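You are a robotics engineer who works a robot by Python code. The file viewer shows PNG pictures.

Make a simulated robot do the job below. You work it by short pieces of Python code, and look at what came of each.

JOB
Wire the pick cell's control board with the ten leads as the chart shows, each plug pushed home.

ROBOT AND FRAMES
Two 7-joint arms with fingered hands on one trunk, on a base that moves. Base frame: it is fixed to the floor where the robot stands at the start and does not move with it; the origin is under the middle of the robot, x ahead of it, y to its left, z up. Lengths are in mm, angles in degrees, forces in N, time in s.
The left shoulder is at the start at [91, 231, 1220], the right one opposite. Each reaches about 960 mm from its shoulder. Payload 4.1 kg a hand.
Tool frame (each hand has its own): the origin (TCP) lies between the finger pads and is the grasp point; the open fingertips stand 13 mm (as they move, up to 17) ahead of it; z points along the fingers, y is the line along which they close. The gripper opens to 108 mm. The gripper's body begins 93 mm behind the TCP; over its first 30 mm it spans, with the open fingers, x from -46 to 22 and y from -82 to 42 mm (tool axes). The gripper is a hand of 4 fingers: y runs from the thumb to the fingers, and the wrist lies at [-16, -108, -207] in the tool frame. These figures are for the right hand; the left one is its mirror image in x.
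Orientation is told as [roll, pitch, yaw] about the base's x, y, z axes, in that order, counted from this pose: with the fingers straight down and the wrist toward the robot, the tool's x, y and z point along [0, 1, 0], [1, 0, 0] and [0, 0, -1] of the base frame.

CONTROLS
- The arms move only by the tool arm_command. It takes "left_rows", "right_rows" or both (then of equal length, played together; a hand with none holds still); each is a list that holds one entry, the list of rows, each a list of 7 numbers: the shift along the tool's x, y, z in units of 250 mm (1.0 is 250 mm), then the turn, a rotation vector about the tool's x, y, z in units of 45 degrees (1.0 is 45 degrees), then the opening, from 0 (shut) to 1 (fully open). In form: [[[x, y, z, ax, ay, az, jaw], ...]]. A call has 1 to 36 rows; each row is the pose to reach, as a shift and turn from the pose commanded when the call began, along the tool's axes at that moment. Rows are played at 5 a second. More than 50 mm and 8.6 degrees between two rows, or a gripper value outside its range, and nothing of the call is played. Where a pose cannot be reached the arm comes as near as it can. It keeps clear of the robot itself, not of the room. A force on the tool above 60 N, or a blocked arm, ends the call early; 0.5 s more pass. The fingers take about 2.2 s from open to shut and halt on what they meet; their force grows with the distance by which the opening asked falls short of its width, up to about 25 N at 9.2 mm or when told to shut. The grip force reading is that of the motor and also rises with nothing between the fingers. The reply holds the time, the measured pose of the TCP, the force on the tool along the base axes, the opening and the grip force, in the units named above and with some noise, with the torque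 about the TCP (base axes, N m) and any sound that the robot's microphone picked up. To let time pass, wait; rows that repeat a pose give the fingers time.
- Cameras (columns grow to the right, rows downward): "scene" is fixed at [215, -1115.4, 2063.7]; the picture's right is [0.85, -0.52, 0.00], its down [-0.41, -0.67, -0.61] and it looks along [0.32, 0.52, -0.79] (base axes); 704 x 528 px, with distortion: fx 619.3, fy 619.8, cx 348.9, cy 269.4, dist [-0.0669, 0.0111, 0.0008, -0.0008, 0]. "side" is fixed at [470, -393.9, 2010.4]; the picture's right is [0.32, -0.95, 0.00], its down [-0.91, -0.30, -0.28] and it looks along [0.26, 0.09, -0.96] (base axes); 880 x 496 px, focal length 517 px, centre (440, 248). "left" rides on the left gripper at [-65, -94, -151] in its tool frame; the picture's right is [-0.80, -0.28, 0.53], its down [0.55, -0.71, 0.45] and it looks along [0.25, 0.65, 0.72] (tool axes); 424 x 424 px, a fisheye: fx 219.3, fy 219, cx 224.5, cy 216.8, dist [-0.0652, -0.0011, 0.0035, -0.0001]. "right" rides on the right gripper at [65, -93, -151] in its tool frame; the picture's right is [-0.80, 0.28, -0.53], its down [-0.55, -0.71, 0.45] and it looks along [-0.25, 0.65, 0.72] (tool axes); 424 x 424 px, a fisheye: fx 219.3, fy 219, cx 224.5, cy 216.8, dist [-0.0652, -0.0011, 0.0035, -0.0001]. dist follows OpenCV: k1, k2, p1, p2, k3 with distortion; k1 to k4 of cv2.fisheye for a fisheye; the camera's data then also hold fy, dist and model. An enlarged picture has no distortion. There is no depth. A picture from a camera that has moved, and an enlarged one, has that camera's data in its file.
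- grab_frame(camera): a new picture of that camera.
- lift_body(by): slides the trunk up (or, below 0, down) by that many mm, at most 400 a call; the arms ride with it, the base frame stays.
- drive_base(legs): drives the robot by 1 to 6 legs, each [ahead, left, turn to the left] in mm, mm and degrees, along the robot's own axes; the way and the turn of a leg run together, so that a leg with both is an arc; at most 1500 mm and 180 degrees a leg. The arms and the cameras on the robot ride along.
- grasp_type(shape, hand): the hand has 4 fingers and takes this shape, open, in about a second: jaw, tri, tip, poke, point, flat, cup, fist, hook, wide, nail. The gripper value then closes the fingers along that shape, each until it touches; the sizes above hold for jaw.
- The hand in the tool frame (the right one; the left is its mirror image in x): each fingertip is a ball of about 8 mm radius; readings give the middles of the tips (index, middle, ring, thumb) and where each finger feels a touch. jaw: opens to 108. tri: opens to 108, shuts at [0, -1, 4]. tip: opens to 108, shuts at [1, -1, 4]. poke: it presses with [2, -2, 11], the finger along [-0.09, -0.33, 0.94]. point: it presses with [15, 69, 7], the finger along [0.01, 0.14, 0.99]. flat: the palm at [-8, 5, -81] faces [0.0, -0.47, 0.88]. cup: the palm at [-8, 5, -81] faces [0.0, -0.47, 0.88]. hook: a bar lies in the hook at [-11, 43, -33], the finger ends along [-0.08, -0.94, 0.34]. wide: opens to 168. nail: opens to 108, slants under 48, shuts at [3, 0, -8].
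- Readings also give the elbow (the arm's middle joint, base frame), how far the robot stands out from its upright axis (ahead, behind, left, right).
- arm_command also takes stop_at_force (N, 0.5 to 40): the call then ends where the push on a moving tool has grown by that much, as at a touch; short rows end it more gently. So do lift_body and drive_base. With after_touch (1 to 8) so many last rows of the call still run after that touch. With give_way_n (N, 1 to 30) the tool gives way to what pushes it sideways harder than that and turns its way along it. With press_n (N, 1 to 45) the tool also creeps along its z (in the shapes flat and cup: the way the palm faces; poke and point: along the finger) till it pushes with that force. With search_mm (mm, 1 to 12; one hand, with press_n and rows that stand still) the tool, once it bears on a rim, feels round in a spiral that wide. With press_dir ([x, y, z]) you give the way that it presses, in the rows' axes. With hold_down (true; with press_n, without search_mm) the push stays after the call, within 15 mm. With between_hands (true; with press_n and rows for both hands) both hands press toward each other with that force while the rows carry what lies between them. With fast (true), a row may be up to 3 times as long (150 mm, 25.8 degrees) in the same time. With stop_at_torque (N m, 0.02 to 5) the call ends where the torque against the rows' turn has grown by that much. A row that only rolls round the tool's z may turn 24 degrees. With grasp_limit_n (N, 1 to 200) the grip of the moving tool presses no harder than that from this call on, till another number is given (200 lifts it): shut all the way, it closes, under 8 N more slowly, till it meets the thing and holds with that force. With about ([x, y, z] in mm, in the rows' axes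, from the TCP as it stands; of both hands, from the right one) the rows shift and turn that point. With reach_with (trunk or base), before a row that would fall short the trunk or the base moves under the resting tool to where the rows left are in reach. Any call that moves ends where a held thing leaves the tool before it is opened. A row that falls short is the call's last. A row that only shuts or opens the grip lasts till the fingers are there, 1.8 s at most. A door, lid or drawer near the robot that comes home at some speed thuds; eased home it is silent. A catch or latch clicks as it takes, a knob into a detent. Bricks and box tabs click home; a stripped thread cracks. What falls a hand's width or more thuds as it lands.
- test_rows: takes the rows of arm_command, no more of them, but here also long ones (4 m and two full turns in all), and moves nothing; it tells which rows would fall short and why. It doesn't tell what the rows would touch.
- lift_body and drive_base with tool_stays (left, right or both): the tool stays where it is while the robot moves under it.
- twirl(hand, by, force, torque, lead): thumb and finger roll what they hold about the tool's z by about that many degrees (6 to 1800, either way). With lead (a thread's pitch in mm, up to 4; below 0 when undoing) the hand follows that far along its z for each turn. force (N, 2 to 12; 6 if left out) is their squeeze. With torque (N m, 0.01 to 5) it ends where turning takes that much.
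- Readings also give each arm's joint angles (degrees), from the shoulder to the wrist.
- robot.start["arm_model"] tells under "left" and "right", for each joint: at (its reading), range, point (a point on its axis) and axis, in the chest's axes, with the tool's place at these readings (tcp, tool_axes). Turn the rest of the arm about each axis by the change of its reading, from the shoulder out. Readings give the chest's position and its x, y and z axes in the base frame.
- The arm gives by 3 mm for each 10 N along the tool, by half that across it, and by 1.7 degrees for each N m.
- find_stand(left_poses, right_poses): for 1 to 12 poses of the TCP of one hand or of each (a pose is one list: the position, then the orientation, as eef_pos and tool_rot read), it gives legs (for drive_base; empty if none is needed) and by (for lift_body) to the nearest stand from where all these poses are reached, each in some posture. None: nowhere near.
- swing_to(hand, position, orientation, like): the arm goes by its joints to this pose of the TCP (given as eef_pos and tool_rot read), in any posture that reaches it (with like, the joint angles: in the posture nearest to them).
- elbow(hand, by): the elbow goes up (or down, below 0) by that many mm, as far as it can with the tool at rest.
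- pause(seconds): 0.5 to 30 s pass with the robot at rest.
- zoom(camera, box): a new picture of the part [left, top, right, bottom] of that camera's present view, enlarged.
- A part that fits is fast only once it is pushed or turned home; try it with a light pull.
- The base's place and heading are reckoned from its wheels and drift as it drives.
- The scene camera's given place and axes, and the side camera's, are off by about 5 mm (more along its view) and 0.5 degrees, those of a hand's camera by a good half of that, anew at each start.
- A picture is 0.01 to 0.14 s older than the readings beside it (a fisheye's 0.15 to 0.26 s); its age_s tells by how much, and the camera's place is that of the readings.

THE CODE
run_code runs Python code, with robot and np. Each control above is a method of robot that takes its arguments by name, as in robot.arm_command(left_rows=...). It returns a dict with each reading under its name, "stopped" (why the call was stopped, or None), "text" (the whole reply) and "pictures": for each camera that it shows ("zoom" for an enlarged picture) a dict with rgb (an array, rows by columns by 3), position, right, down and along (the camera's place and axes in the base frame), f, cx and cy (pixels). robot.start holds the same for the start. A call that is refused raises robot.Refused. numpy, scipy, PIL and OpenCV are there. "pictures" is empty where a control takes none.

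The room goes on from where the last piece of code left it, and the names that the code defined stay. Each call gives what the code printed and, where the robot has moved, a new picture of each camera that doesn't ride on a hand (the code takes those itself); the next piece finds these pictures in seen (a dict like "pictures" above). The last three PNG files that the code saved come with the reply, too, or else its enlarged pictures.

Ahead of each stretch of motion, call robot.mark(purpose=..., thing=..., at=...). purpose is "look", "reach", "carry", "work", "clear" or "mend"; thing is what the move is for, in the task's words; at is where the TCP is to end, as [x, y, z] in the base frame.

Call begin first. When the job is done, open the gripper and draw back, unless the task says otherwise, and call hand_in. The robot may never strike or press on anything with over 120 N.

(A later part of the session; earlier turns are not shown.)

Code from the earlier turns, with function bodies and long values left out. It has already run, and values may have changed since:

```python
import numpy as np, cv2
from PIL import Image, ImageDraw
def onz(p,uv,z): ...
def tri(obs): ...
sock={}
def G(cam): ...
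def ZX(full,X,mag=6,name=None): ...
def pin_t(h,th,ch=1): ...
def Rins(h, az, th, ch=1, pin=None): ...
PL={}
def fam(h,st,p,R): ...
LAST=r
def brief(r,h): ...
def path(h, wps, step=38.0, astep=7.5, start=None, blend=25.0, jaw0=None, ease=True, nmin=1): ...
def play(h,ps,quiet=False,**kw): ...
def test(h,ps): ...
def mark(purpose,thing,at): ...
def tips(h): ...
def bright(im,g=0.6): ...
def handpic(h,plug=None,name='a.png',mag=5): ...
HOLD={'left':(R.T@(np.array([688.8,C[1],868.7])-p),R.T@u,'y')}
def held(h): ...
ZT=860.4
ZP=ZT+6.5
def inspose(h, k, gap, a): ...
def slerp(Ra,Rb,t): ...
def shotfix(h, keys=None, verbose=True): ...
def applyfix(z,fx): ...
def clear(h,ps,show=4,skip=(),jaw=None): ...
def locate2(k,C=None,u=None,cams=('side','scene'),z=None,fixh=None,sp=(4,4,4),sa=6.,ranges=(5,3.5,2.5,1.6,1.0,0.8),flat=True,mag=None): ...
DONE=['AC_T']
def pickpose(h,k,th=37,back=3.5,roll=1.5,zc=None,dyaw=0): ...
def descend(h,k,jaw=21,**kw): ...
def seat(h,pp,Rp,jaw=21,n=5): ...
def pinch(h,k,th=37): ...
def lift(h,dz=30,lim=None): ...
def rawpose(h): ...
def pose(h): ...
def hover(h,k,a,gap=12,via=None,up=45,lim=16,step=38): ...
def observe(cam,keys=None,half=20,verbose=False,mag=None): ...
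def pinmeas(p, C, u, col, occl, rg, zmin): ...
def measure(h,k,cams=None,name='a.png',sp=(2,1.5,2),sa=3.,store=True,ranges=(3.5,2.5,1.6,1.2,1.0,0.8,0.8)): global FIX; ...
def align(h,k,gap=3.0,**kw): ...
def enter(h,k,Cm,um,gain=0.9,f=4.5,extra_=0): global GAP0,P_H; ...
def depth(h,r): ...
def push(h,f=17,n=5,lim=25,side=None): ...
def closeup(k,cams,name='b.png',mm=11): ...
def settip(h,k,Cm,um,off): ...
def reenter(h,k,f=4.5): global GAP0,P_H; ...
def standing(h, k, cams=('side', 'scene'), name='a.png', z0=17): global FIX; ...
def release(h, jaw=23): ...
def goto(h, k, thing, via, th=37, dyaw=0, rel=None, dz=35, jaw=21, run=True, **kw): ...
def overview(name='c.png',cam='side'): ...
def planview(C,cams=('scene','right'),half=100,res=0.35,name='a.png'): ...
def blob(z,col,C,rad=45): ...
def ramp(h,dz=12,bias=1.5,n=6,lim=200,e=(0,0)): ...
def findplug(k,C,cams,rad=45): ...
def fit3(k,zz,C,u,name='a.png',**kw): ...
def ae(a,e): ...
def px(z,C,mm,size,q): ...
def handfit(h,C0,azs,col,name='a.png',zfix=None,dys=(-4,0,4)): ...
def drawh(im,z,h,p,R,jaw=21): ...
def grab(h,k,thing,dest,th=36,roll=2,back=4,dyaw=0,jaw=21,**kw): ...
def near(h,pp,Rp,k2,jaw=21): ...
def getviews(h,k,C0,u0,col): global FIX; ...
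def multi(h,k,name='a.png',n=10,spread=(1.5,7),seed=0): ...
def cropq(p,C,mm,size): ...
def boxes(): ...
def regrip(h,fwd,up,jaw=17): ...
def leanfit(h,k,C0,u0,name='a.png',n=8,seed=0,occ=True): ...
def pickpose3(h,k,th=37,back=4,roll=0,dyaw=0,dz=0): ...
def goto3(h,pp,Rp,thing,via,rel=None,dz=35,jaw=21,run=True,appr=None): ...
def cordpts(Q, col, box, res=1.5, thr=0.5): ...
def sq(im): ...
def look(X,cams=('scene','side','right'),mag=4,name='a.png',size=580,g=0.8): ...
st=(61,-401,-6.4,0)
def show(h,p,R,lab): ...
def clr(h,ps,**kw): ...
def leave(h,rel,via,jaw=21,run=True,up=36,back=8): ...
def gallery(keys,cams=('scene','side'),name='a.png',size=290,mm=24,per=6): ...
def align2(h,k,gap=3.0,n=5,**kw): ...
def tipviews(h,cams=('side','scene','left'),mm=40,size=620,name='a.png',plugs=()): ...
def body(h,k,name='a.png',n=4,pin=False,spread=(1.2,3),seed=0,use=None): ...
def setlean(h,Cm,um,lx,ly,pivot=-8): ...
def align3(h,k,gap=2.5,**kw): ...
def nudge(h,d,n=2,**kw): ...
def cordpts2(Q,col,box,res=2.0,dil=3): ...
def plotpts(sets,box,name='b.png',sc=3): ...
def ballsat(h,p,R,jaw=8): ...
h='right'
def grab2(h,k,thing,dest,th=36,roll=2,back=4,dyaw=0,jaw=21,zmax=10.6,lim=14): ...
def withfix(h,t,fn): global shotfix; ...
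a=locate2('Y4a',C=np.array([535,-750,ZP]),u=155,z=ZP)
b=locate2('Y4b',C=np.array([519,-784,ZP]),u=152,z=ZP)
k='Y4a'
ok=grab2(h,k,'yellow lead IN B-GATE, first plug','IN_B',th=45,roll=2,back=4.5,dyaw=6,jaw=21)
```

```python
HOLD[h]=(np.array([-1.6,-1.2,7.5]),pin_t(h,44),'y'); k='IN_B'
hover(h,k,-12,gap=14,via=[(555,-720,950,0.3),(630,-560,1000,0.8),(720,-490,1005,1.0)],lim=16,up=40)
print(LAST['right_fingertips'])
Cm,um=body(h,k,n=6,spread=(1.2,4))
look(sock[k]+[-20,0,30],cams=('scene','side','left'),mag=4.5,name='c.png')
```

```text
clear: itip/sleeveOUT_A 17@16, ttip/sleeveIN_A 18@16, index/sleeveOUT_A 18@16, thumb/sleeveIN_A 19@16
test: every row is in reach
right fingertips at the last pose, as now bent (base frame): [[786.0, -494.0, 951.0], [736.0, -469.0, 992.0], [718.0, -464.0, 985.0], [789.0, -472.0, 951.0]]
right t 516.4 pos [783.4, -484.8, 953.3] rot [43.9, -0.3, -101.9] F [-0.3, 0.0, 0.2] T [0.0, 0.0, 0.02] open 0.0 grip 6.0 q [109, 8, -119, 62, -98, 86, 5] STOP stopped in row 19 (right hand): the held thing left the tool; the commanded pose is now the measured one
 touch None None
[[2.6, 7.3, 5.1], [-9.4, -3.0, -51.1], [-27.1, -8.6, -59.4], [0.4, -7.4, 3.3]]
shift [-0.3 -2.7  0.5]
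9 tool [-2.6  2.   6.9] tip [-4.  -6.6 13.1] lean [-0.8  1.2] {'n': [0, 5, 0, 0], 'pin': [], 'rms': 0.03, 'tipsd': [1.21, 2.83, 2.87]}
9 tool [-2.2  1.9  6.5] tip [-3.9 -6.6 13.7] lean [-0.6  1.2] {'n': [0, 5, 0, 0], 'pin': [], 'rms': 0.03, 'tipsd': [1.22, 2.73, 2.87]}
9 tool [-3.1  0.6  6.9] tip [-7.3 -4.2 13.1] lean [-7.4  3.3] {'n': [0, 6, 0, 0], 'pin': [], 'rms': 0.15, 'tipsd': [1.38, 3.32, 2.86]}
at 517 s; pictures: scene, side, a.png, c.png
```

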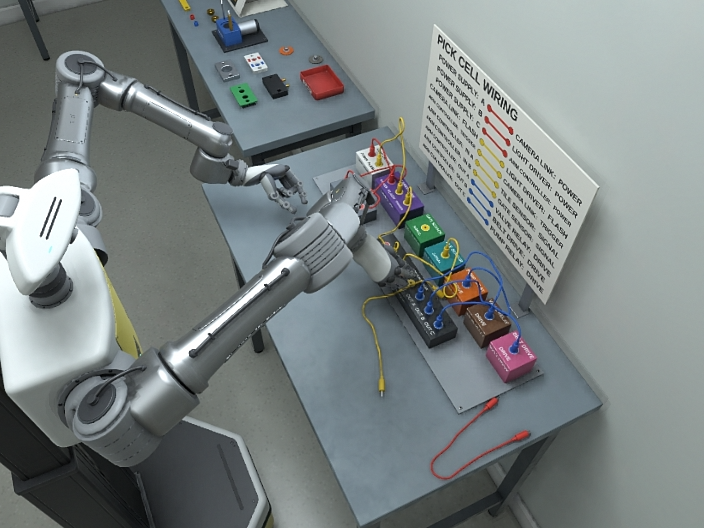

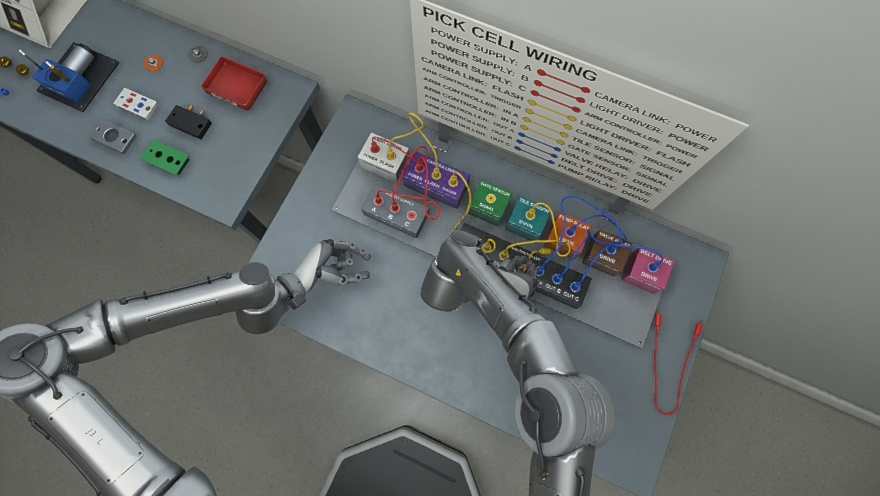

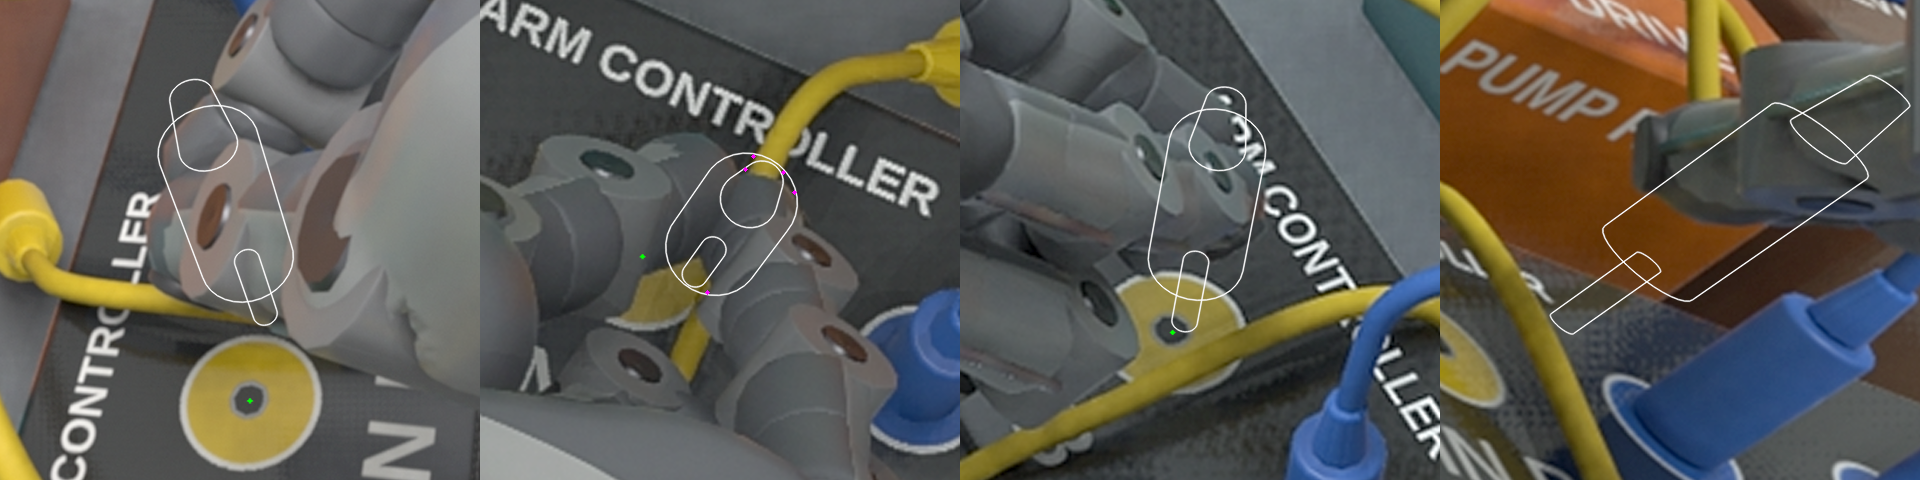

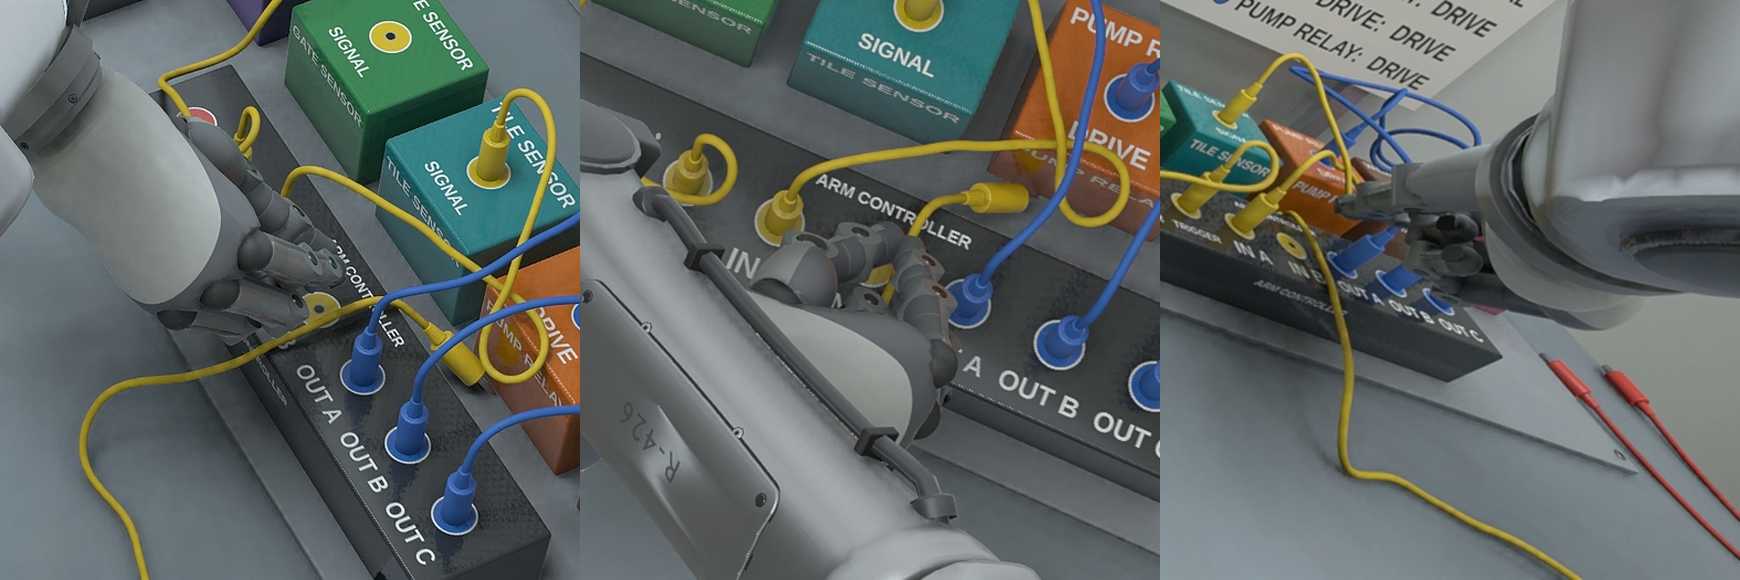

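```python
X0=np.ravel(onz(seen['scene'],(381,385),ZP)); print(X0)
a=locate2('Y4b',C=X0,u=228,z=ZP,cams=('scene','left'),fixh='left'); Image.fromarray(a).save('a.png')
X,zz=findplug('Y4a',np.array([845,-530,880.]),('side','scene'),rad=22); print(X)
planview(np.array([720,-560,865.]),cams=('scene','side'),half=170,res=0.42,name='b.png')
for th,dy in((36,0),(40,0),(44,0),(40,-10)):
    pp,Rp=pickpose(h,'Y4b',th=th,roll=2,back=4,dyaw=dy); f=fam(h,st,pp,Rp); print(th,dy,clr(h,(pp,Rp,21),show=4),round(f[0]),np.round(f[1]).astype(int).tolist() if f[1] is not None else None)
```

```text
[ 593.9 -630.4  866.9]
Y4b [ 593.9 -630.4  866.9] az -132.0 el 0.0 {'n': [0, 0], 'pin': [], 'rms': 9, 'tipsd': [4.52, 4.42, 0.14]}
blob [ 844.6 -527.7  876.5] [1.4 1.4]
[ 844.6 -527.7  876.5]
36 0 clear: index/table 7@0, thumb/table 12@0, cam/table 24@0 14 [99, 14, -124, 71, -93, 101, -92]
40 0 clear: index/table 8@0, thumb/table 13@0 16 [99, 17, -123, 74, -94, 99, -89]
44 0 clear: index/table 9@0, thumb/table 14@0 18 [100, 19, -121, 77, -95, 97, -86]
40 -10 clear: index/table 8@0, thumb/table 13@0 13 [98, 16, -123, 67, -88, 102, -89]
at 517 s; pictures: a.png, b.png
```

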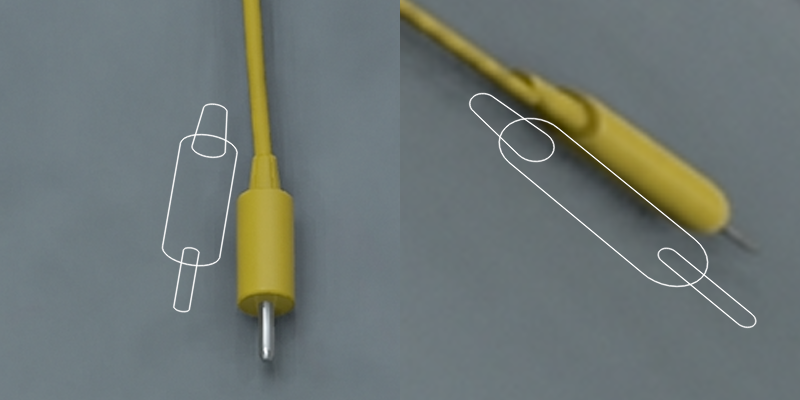

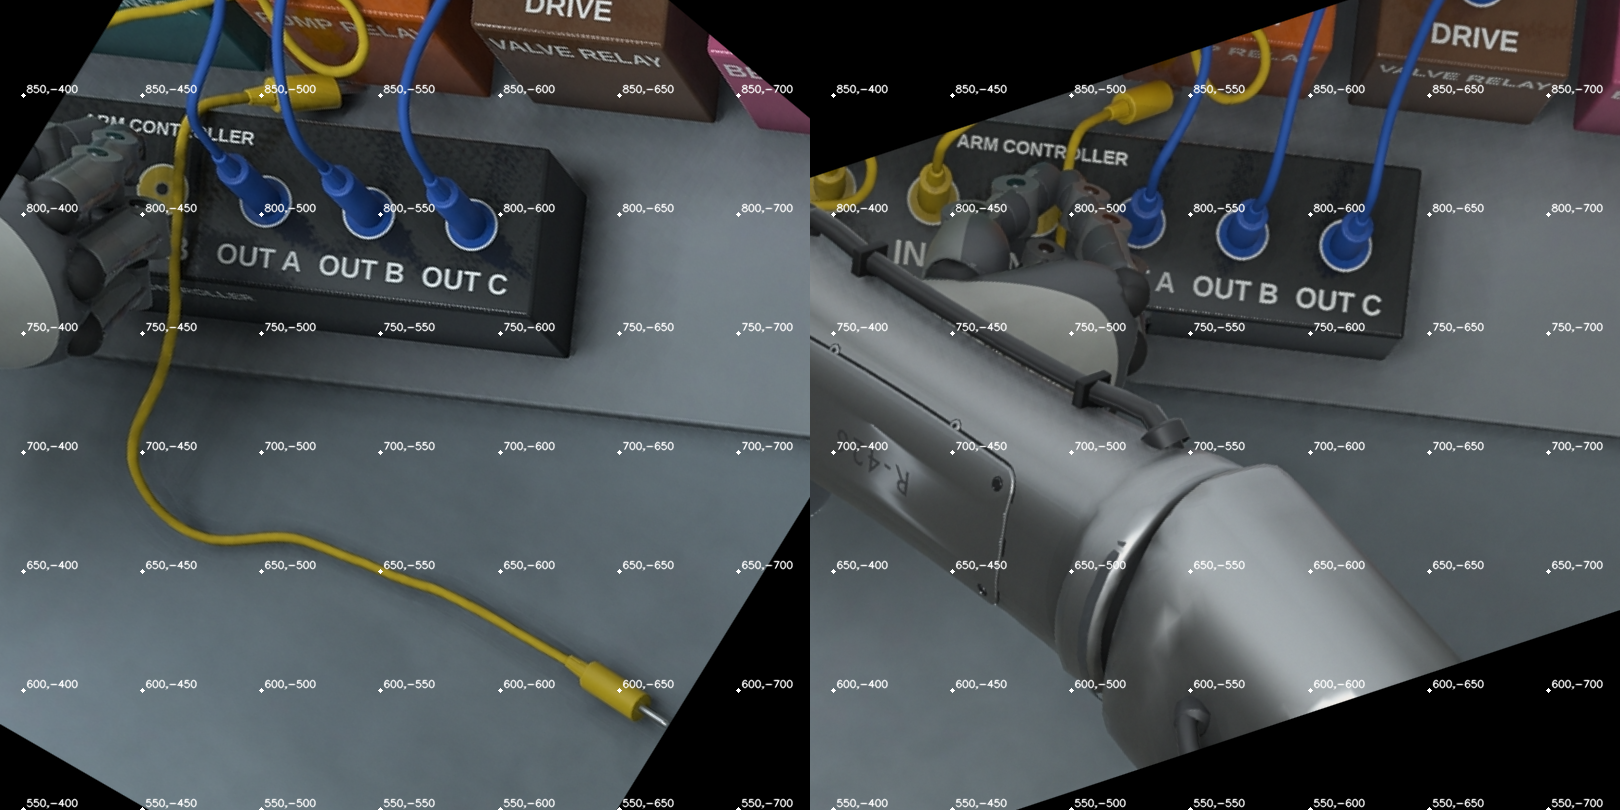

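```python
k='Y4b'
Image.fromarray(locate2(k,C=np.array([599,-648,ZP]),u=237,z=ZP,cams=('scene',))).save('c.png')
pp,Rp=pickpose(h,k,th=33,roll=2.5,back=4.5); print(clr(h,(pp,Rp,21)),fam(h,st,pp,Rp)[0])
p,R=pose(h)
wps=[(p+[-12,0,35],R,4),(np.array([700,-540,1005.]),slerp(R,Rp,0.35),21),(np.array([615,-630,965.]),slerp(R,Rp,0.9),21),(pp+[0,0,60],Rp,21),(pp+[0,0,35],Rp,21)]
ps=path(h,wps,jaw0=0); ps+=[ps[-1]]*2; clear(h,ps); t=test(h,ps[:-2]+[(pp,Rp,21)])
if 'every row is in reach' in t['text']:
    mark('mend','yellow lead IN B-GATE, its other plug',pp); r=play(h,ps,quiet=True,grasp_limit_n=200); brief(r,h)
    handpic(h,(PL[k][0],PL[k][1],'y'),mag=3.5)
    tipviews(h,cams=('side','scene'),name='b.png',plugs=[(PL[k][0],PL[k][1],'y')],mm=50)
```

```text
Y4b [ 599.4 -648.8  866.9] az -123.3 el 0.0 {'n': [53], 'pin': [], 'rms': 0.13, 'tipsd': [0.23, 0.21, 0.14]}
clear: index/table 6@0, thumb/table 11@0, cam/table 15@0 15.547036470583407
clear: itip/sleeveOUT_A 24@0
test: every row is in reach
right fingertips at the last pose, as now bent (base frame): [[608.0, -647.0, 866.0], [623.0, -603.0, 908.0], [618.0, -603.0, 927.0], [600.0, -640.0, 866.0]]
right t 521.5 pos [604.3, -643.5, 904.3] rot [-56.9, -2.3, -33.4] F [-1.0, 0.6, -0.6] T [-0.05, -0.01, 0.0] open 22.7 grip 0.1 q [106, 16, -128, 81, -94, 97, -94]
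at 522 s; pictures: scene, side, c.png, a.png, b.png
```

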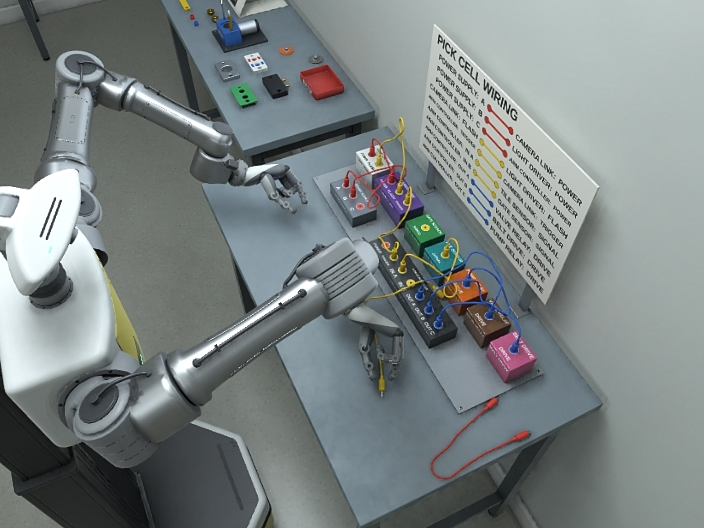

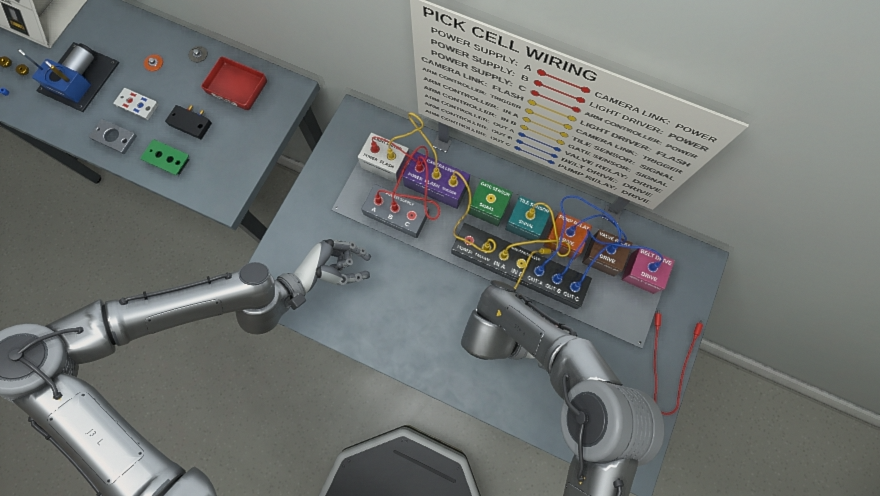

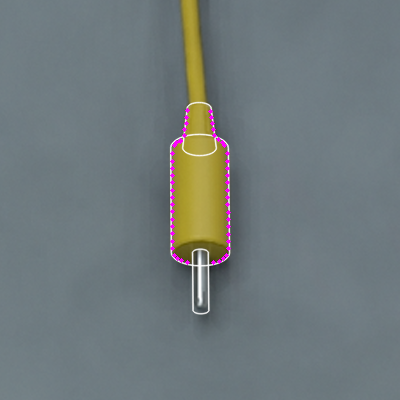

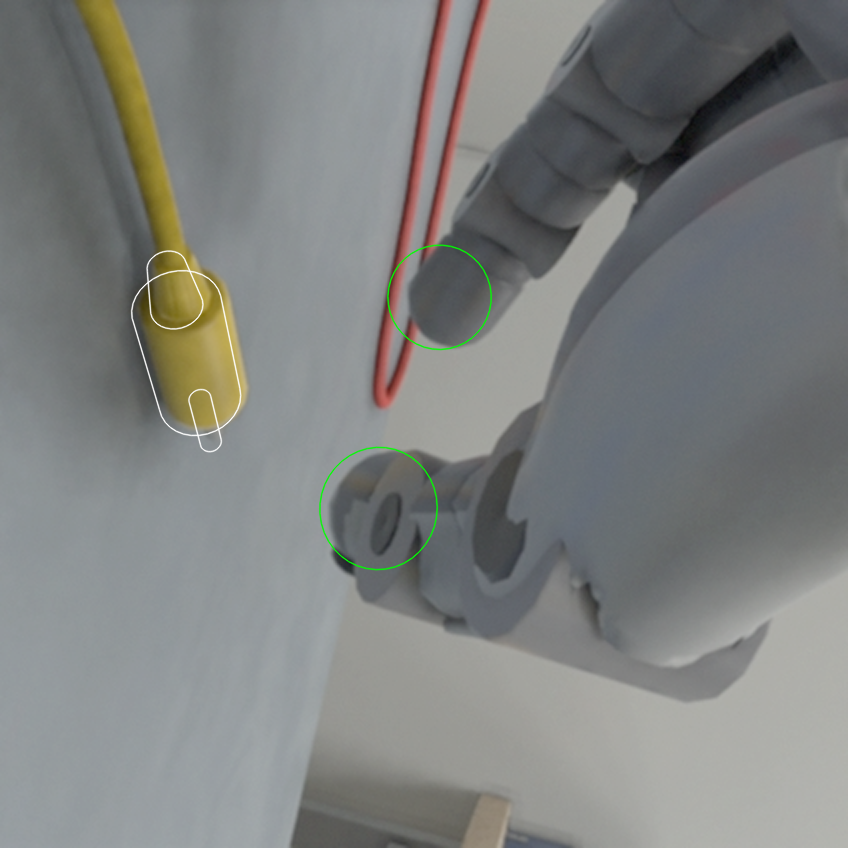

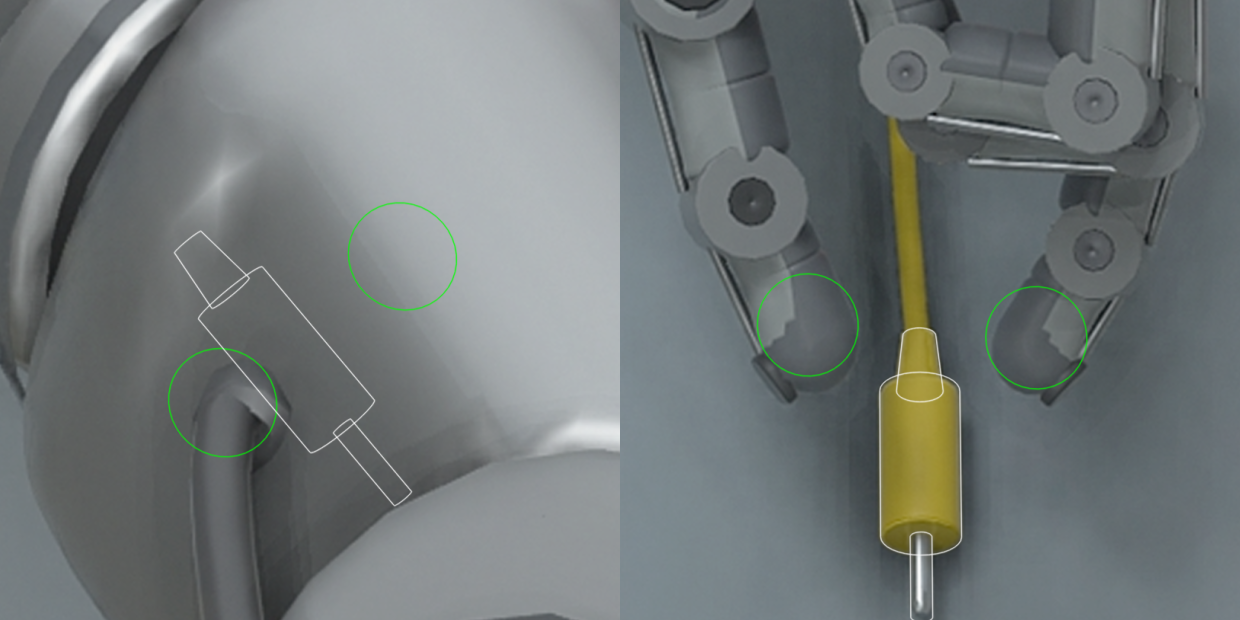

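```python
PL[k]=(PL[k][0]+[0.5,0.8,0],PL[k][1])
pp,Rp=descend(h,k,jaw=21,th=33,roll=2.5,back=4.5,dyaw=0); r=seat(h,pp,Rp,jaw=21)
pinch(h,k); print(' tips z',tips(h)[[0,3],2]-ZT); lift(h,14,lim=8); handpic(h,held(h))
tipviews(h,cams=('scene','left'),name='b.png',plugs=[held(h)])
```

```text
right t 523.3 pos [604.7, -641.4, 873.9] rot [-57.4, -2.3, -33.0] F [0.7, -0.9, 0.6] T [-0.02, 0.02, -0.01] open 22.7 grip 0.0 q [103, 14, -129, 78, -95, 97, -94]  
 miss [1.4 0.6 0.4] touch None
right t 524.8 pos [604.1, -642.3, 870.7] rot [-57.5, -2.2, -32.8] F [0.0, -0.1, 3.7] T [0.05, 0.08, -0.01] open 20.5 grip 0.1 q [102, 14, -129, 78, -96, 97, -93]  
 tips z [9.2 9.8] touch [None, None, None, [3.0, -21.8, 13.7]] mean [0.18, 0.09, 2.55]
right t 526.3 pos [603.6, -642.6, 871.2] rot [-57.5, -2.5, -33.0] F [-1.3, 0.2, 3.9] T [-0.01, 0.1, 0.05] open 7.9 grip 6.1 q [102, 14, -129, 78, -96, 97, -93]  
 touch [[2.0, 5.9, 4.4], None, None, [1.2, -11.4, 8.0]] tips [[0.9, 11.3, 3.9], [0.5, -13.1, 2.8]]
 hold [ 1.5 -2.8  8.2] [-0.538, -0.007, 0.843]
 tips z [9.8 9.7]
right t 527.5 pos [603.7, -641.5, 884.8] rot [-57.2, -2.4, -32.9] F [-0.3, -0.4, 0.0] T [0.02, 0.01, 0.03] open 6.1 grip 3.3 q [104, 15, -128, 79, -95, 97, -93]  
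 touch [[1.5, 5.4, 5.1], None, None, [0.9, -7.2, 4.9]] tips [[1.1, 10.7, 4.5], [0.6, -13.6, 3.7]]
at 528 s; pictures: scene, side, a.png, b.png
```

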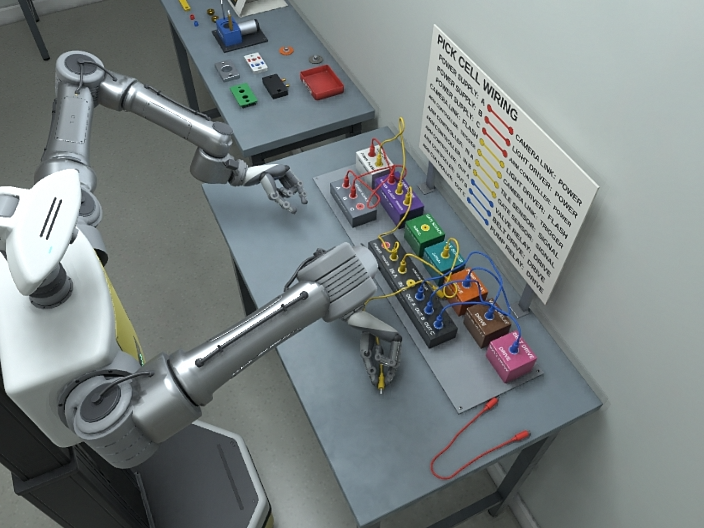

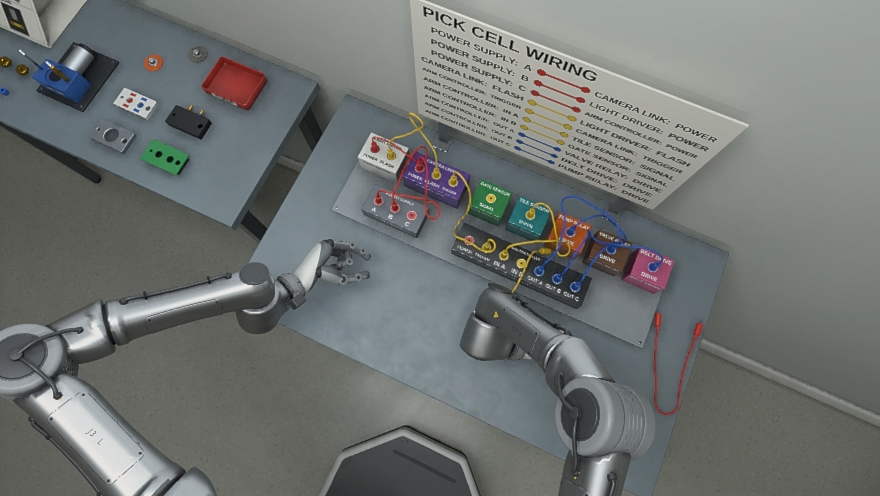

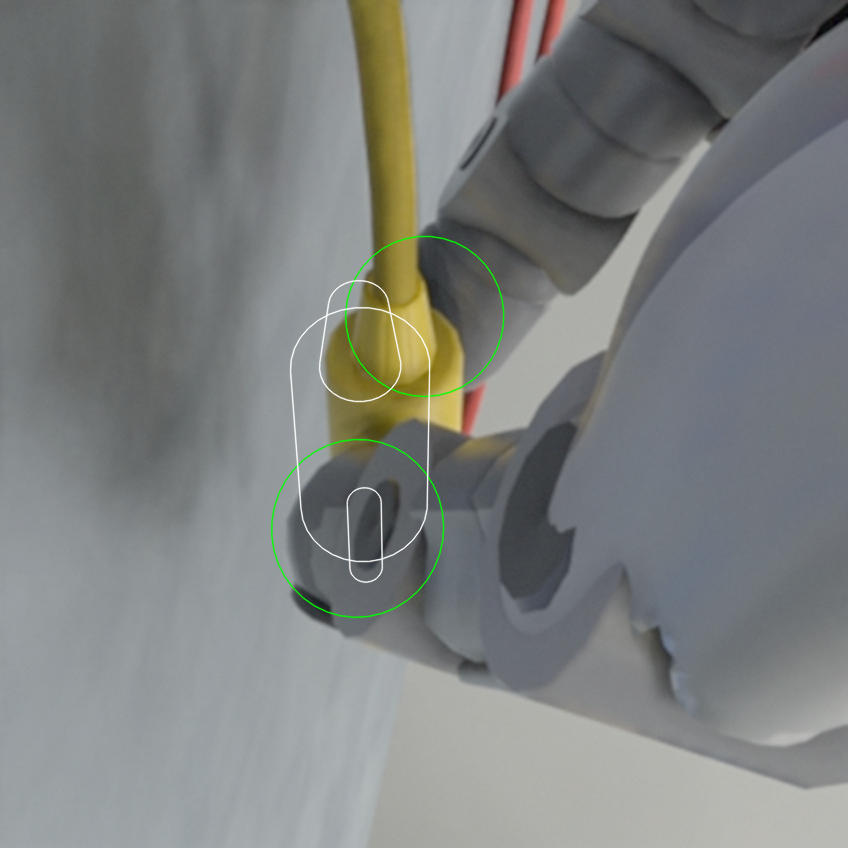

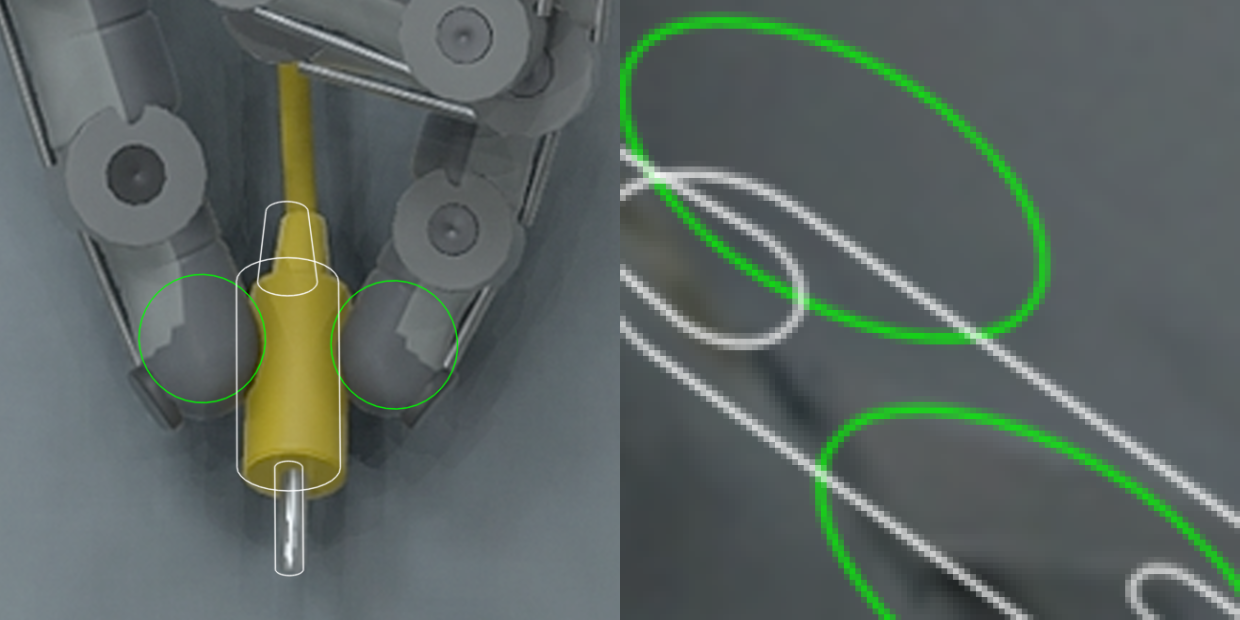

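```python
HOLD[h]=(np.array([-1.4,-1.5,7.0]),pin_t(h,33),'y')
p,R=pose(h); Ri=Rins(h,0,None,pin=HOLD[h][1])
wps=[(np.array([612,-620,950.]),slerp(R,Ri,0.3),0),(np.array([660,-520,1130.]),slerp(R,Ri,0.9),0),(np.array([700,-490,1250.]),Ri,0),(np.array([690,-490,1325.]),Ri,0)]
ps=path(h,wps,step=34); clear(h,ps); t=test(h,ps); print(len(ps))
if 'every row is in reach' in t['text']:
    mark('mend','yellow lead IN B-GATE, draw its fallen plug out of the gap',wps[-1][0]); r=play(h,ps,quiet=True,grasp_limit_n=12); brief(r,h); print(r.get('right_touch'),np.array(r['right_fingertips'])[[0,3]].tolist(),r.get('heard'))
    handpic(h,held(h)); look([780,-490,960],cams=('scene','side','left'),mag=3,name='c.png')
```

```text
clear: 
test: every row is in reach
right fingertips at the last pose, as now bent (base frame): [[691.0, -501.0, 1322.0], [647.0, -487.0, 1371.0], [628.0, -484.0, 1366.0], [690.0, -477.0, 1322.0]]
20
right t 532.0 pos [686.2, -491.1, 1325.2] rot [33.3, 0.1, -89.9] F [-0.3, 0.8, -0.1] T [0.02, -0.02, -0.02] open 7.5 grip 5.4 q [139, 34, -104, 75, -83, 101, -31]  
[[2.0, 6.2, 4.6], None, None, [1.2, -5.9, 5.6]] [[1.1, 10.7, 4.5], [-0.6, -12.2, 2.7]] None
at 534 s; pictures: scene, side, a.png, c.png
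```

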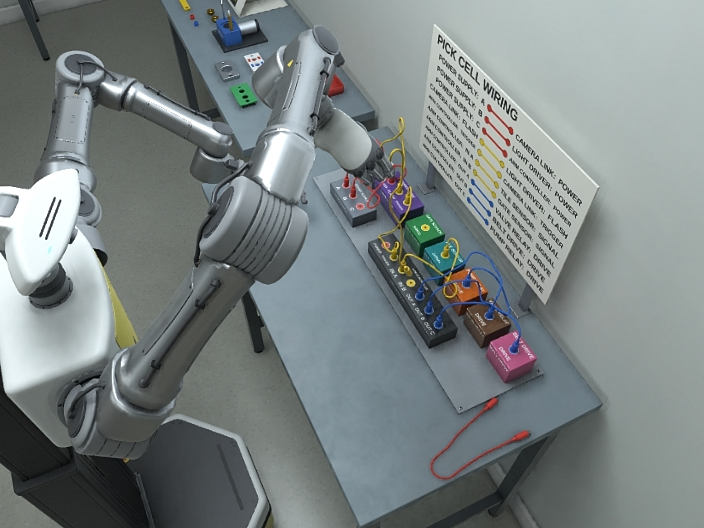

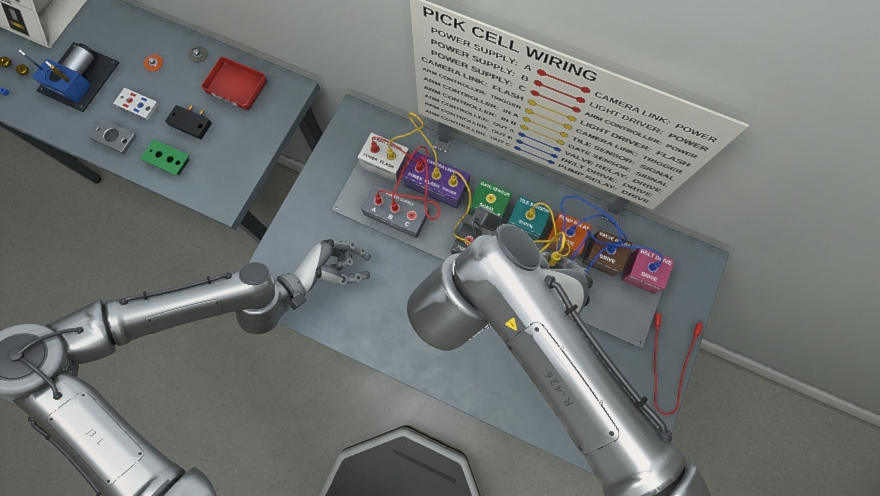

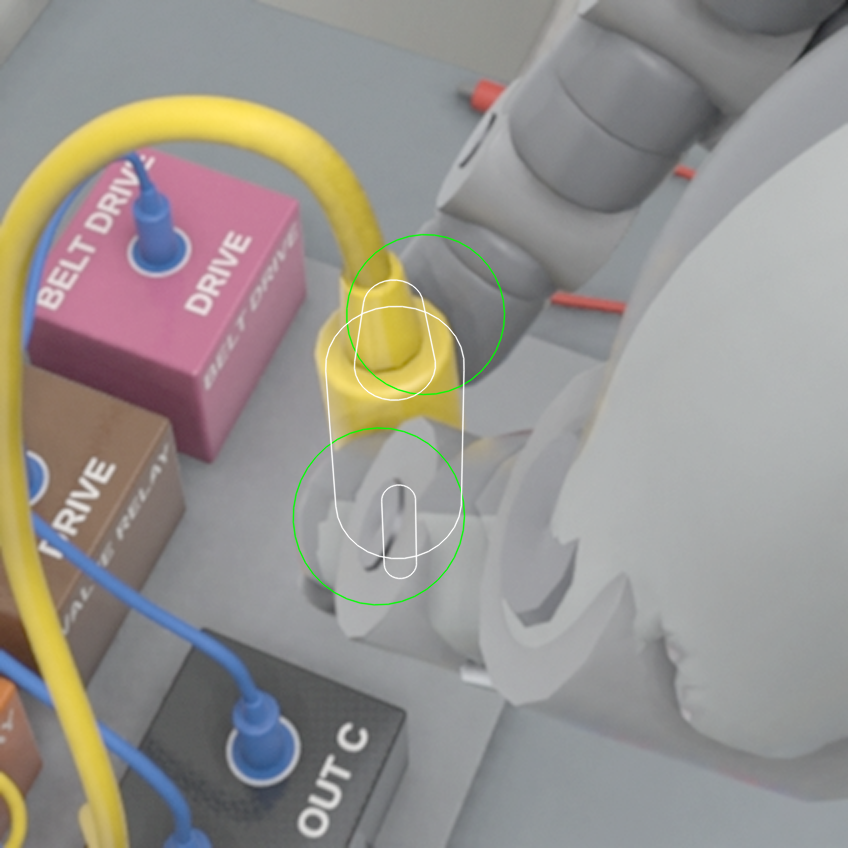

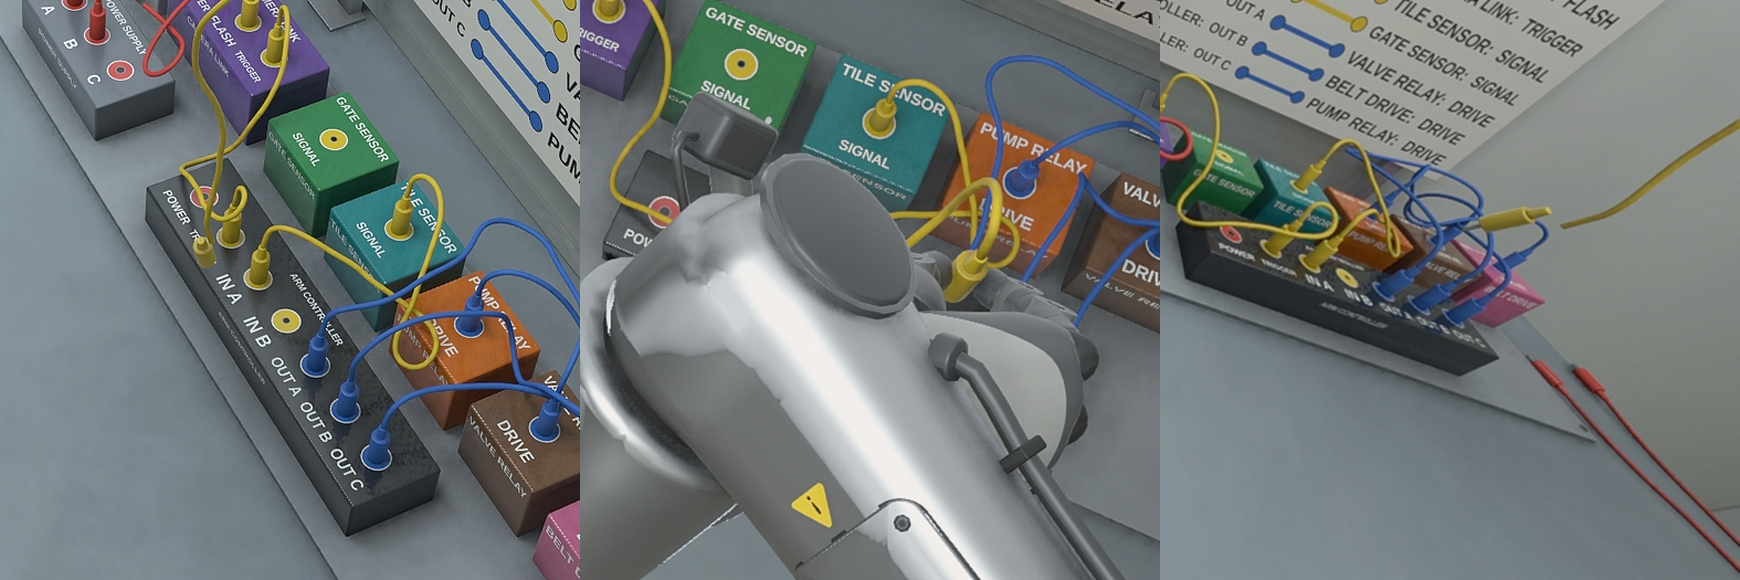

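```python
Xg=np.array([735,-490,990.])
zs=ZX(G('scene'),Xg,5); zl=applyfix(ZX(G('left'),Xg,4),shotfix('left',None,False))
A=cv2.resize(bright(zs['rgb'],0.8),None,fx=1.4,fy=1.4); Bm=cv2.resize(bright(zl['rgb'],0.8),(A.shape[0],A.shape[0]))
Image.fromarray(np.hstack([A,Bm])).save('a.png'); print(A.shape,Bm.shape,zl['rgb'].shape)
```

```text
(735, 986, 3) (735, 735, 3) (424, 424, 3)
at 537 s; pictures: a.png
```

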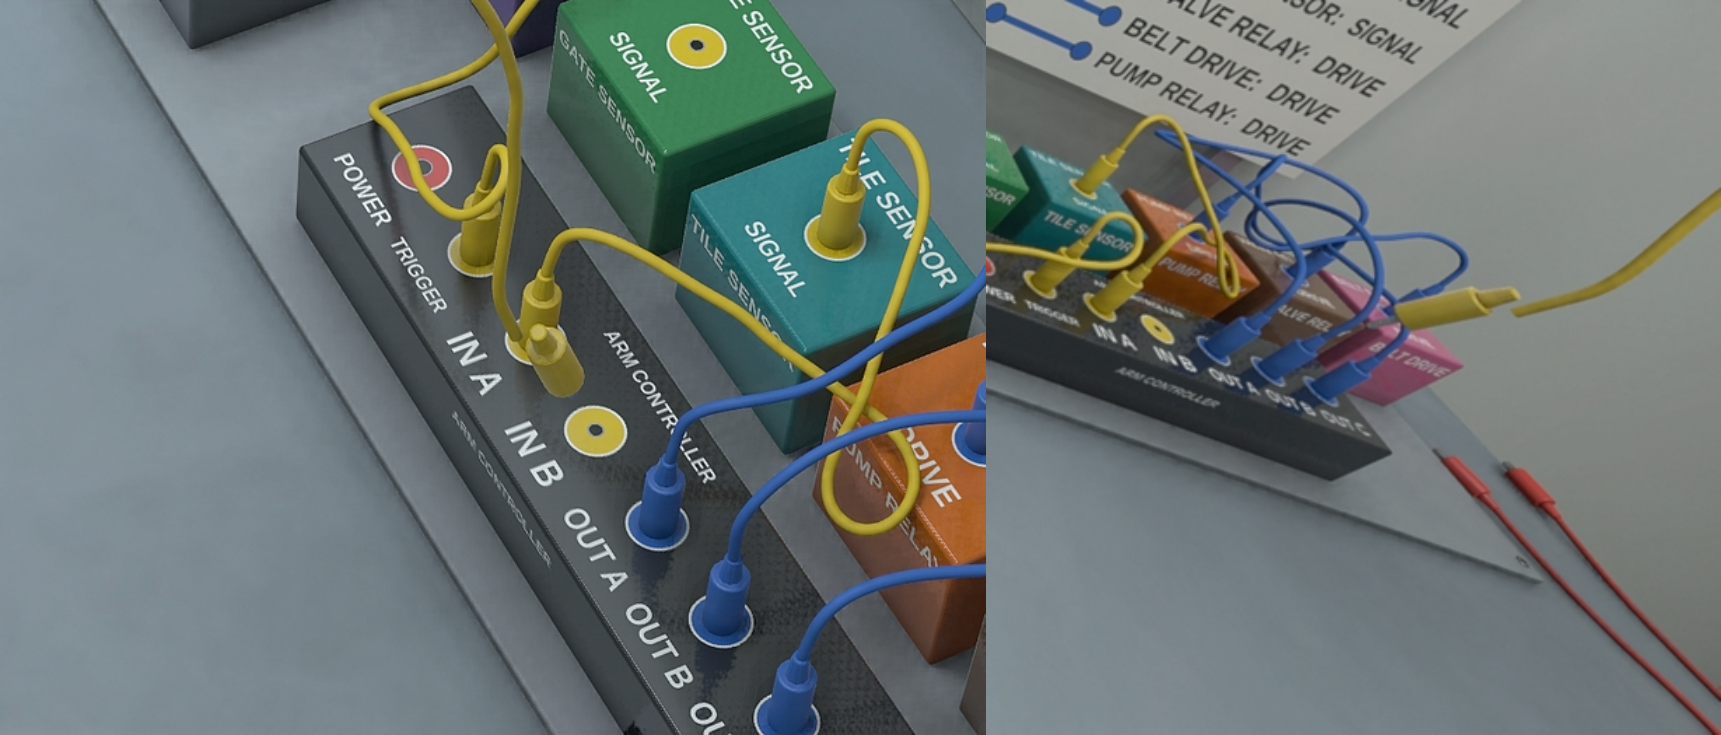

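```python
X=tri([(zs,(556/1.4,360/1.4)),(zl,((1445-986)/1.7335,308/1.7335))]); X=np.ravel(X[0]) if isinstance(X,tuple) else np.ravel(X); p,R=pose(h); o=X-p; print(X,o)
o=np.array([np.clip(o[0],20,70),np.clip(o[1],-20,20),np.clip(o[2],-380,-300)])
td=np.array([570,-600,ZT+27])-o; print(td); k='IN_B'
hover(h,k,-13,gap=12,via=[(td[0]+25,td[1]+20,1310,0.2),(td[0],td[1],td[2]+5,0.4),(td[0]+60,td[1]+35,td[2]-100,0.7),(700,-497,1020,1.0)],lim=12,up=40,step=34)
print(LAST['right_fingertips'],LAST['right_opening'])
Cm,um=body(h,k,n=6,spread=(1.2,4))
look(sock[k]+[-20,0,30],cams=('scene','side','left'),mag=4.5,name='c.png')
```

```text
[ 740.2 -511.5 1009.2] [  53.6  -21.1 -317. ]
[ 516.4 -580.  1204.4]
clear: itip/sleeveOUT_A 16@20, index/sleeveOUT_A 16@20, ttip/sleeveIN_A 18@20, itip/plugOUT_A 18@20
test: every row is in reach
right fingertips at the last pose, as now bent (base frame): [[789.0, -494.0, 950.0], [749.0, -471.0, 1000.0], [730.0, -465.0, 998.0], [793.0, -470.0, 951.0]]
right t 544.5 pos [788.9, -481.6, 954.2] rot [33.1, 0.0, -103.3] F [0.2, 0.2, 0.5] T [0.0, 0.04, -0.02] open 8.0 grip 5.3 q [107, 9, -116, 53, -92, 88, -9]  
 touch [[2.5, 6.4, 4.9], None, None, [2.2, -5.9, 4.9]] None
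[[1.4, 11.1, 3.7], [-9.1, -2.3, -63.6], [-27.4, -4.1, -69.7], [0.2, -12.5, 2.9]] 8.0
shift [-1.1 -3.  -0.1]
140 tool [ 0.6 -1.   6.2] tip [-0.5 -0.6 15.1] lean [-6.   1.6] {'n': [21, 21, 20, 22], 'pin': [], 'rms': 0.1, 'tipsd': [0.36, 0.54, 0.18]}
138 tool [ 0.6 -1.   6.2] tip [-0.6 -0.5 15.1] lean [-6.1  1.6] {'n': [21, 21, 20, 22], 'pin': [], 'rms': 0.11, 'tipsd': [0.36, 0.54, 0.18]}
138 tool [ 0.6 -1.   6.2] tip [-0.6 -0.5 15.1] lean [-6.   1.6] {'n': [21, 21, 20, 22], 'pin': [], 'rms': 0.11, 'tipsd': [0.36, 0.55, 0.19]}
at 546 s; pictures: scene, side, a.png, c.png
```

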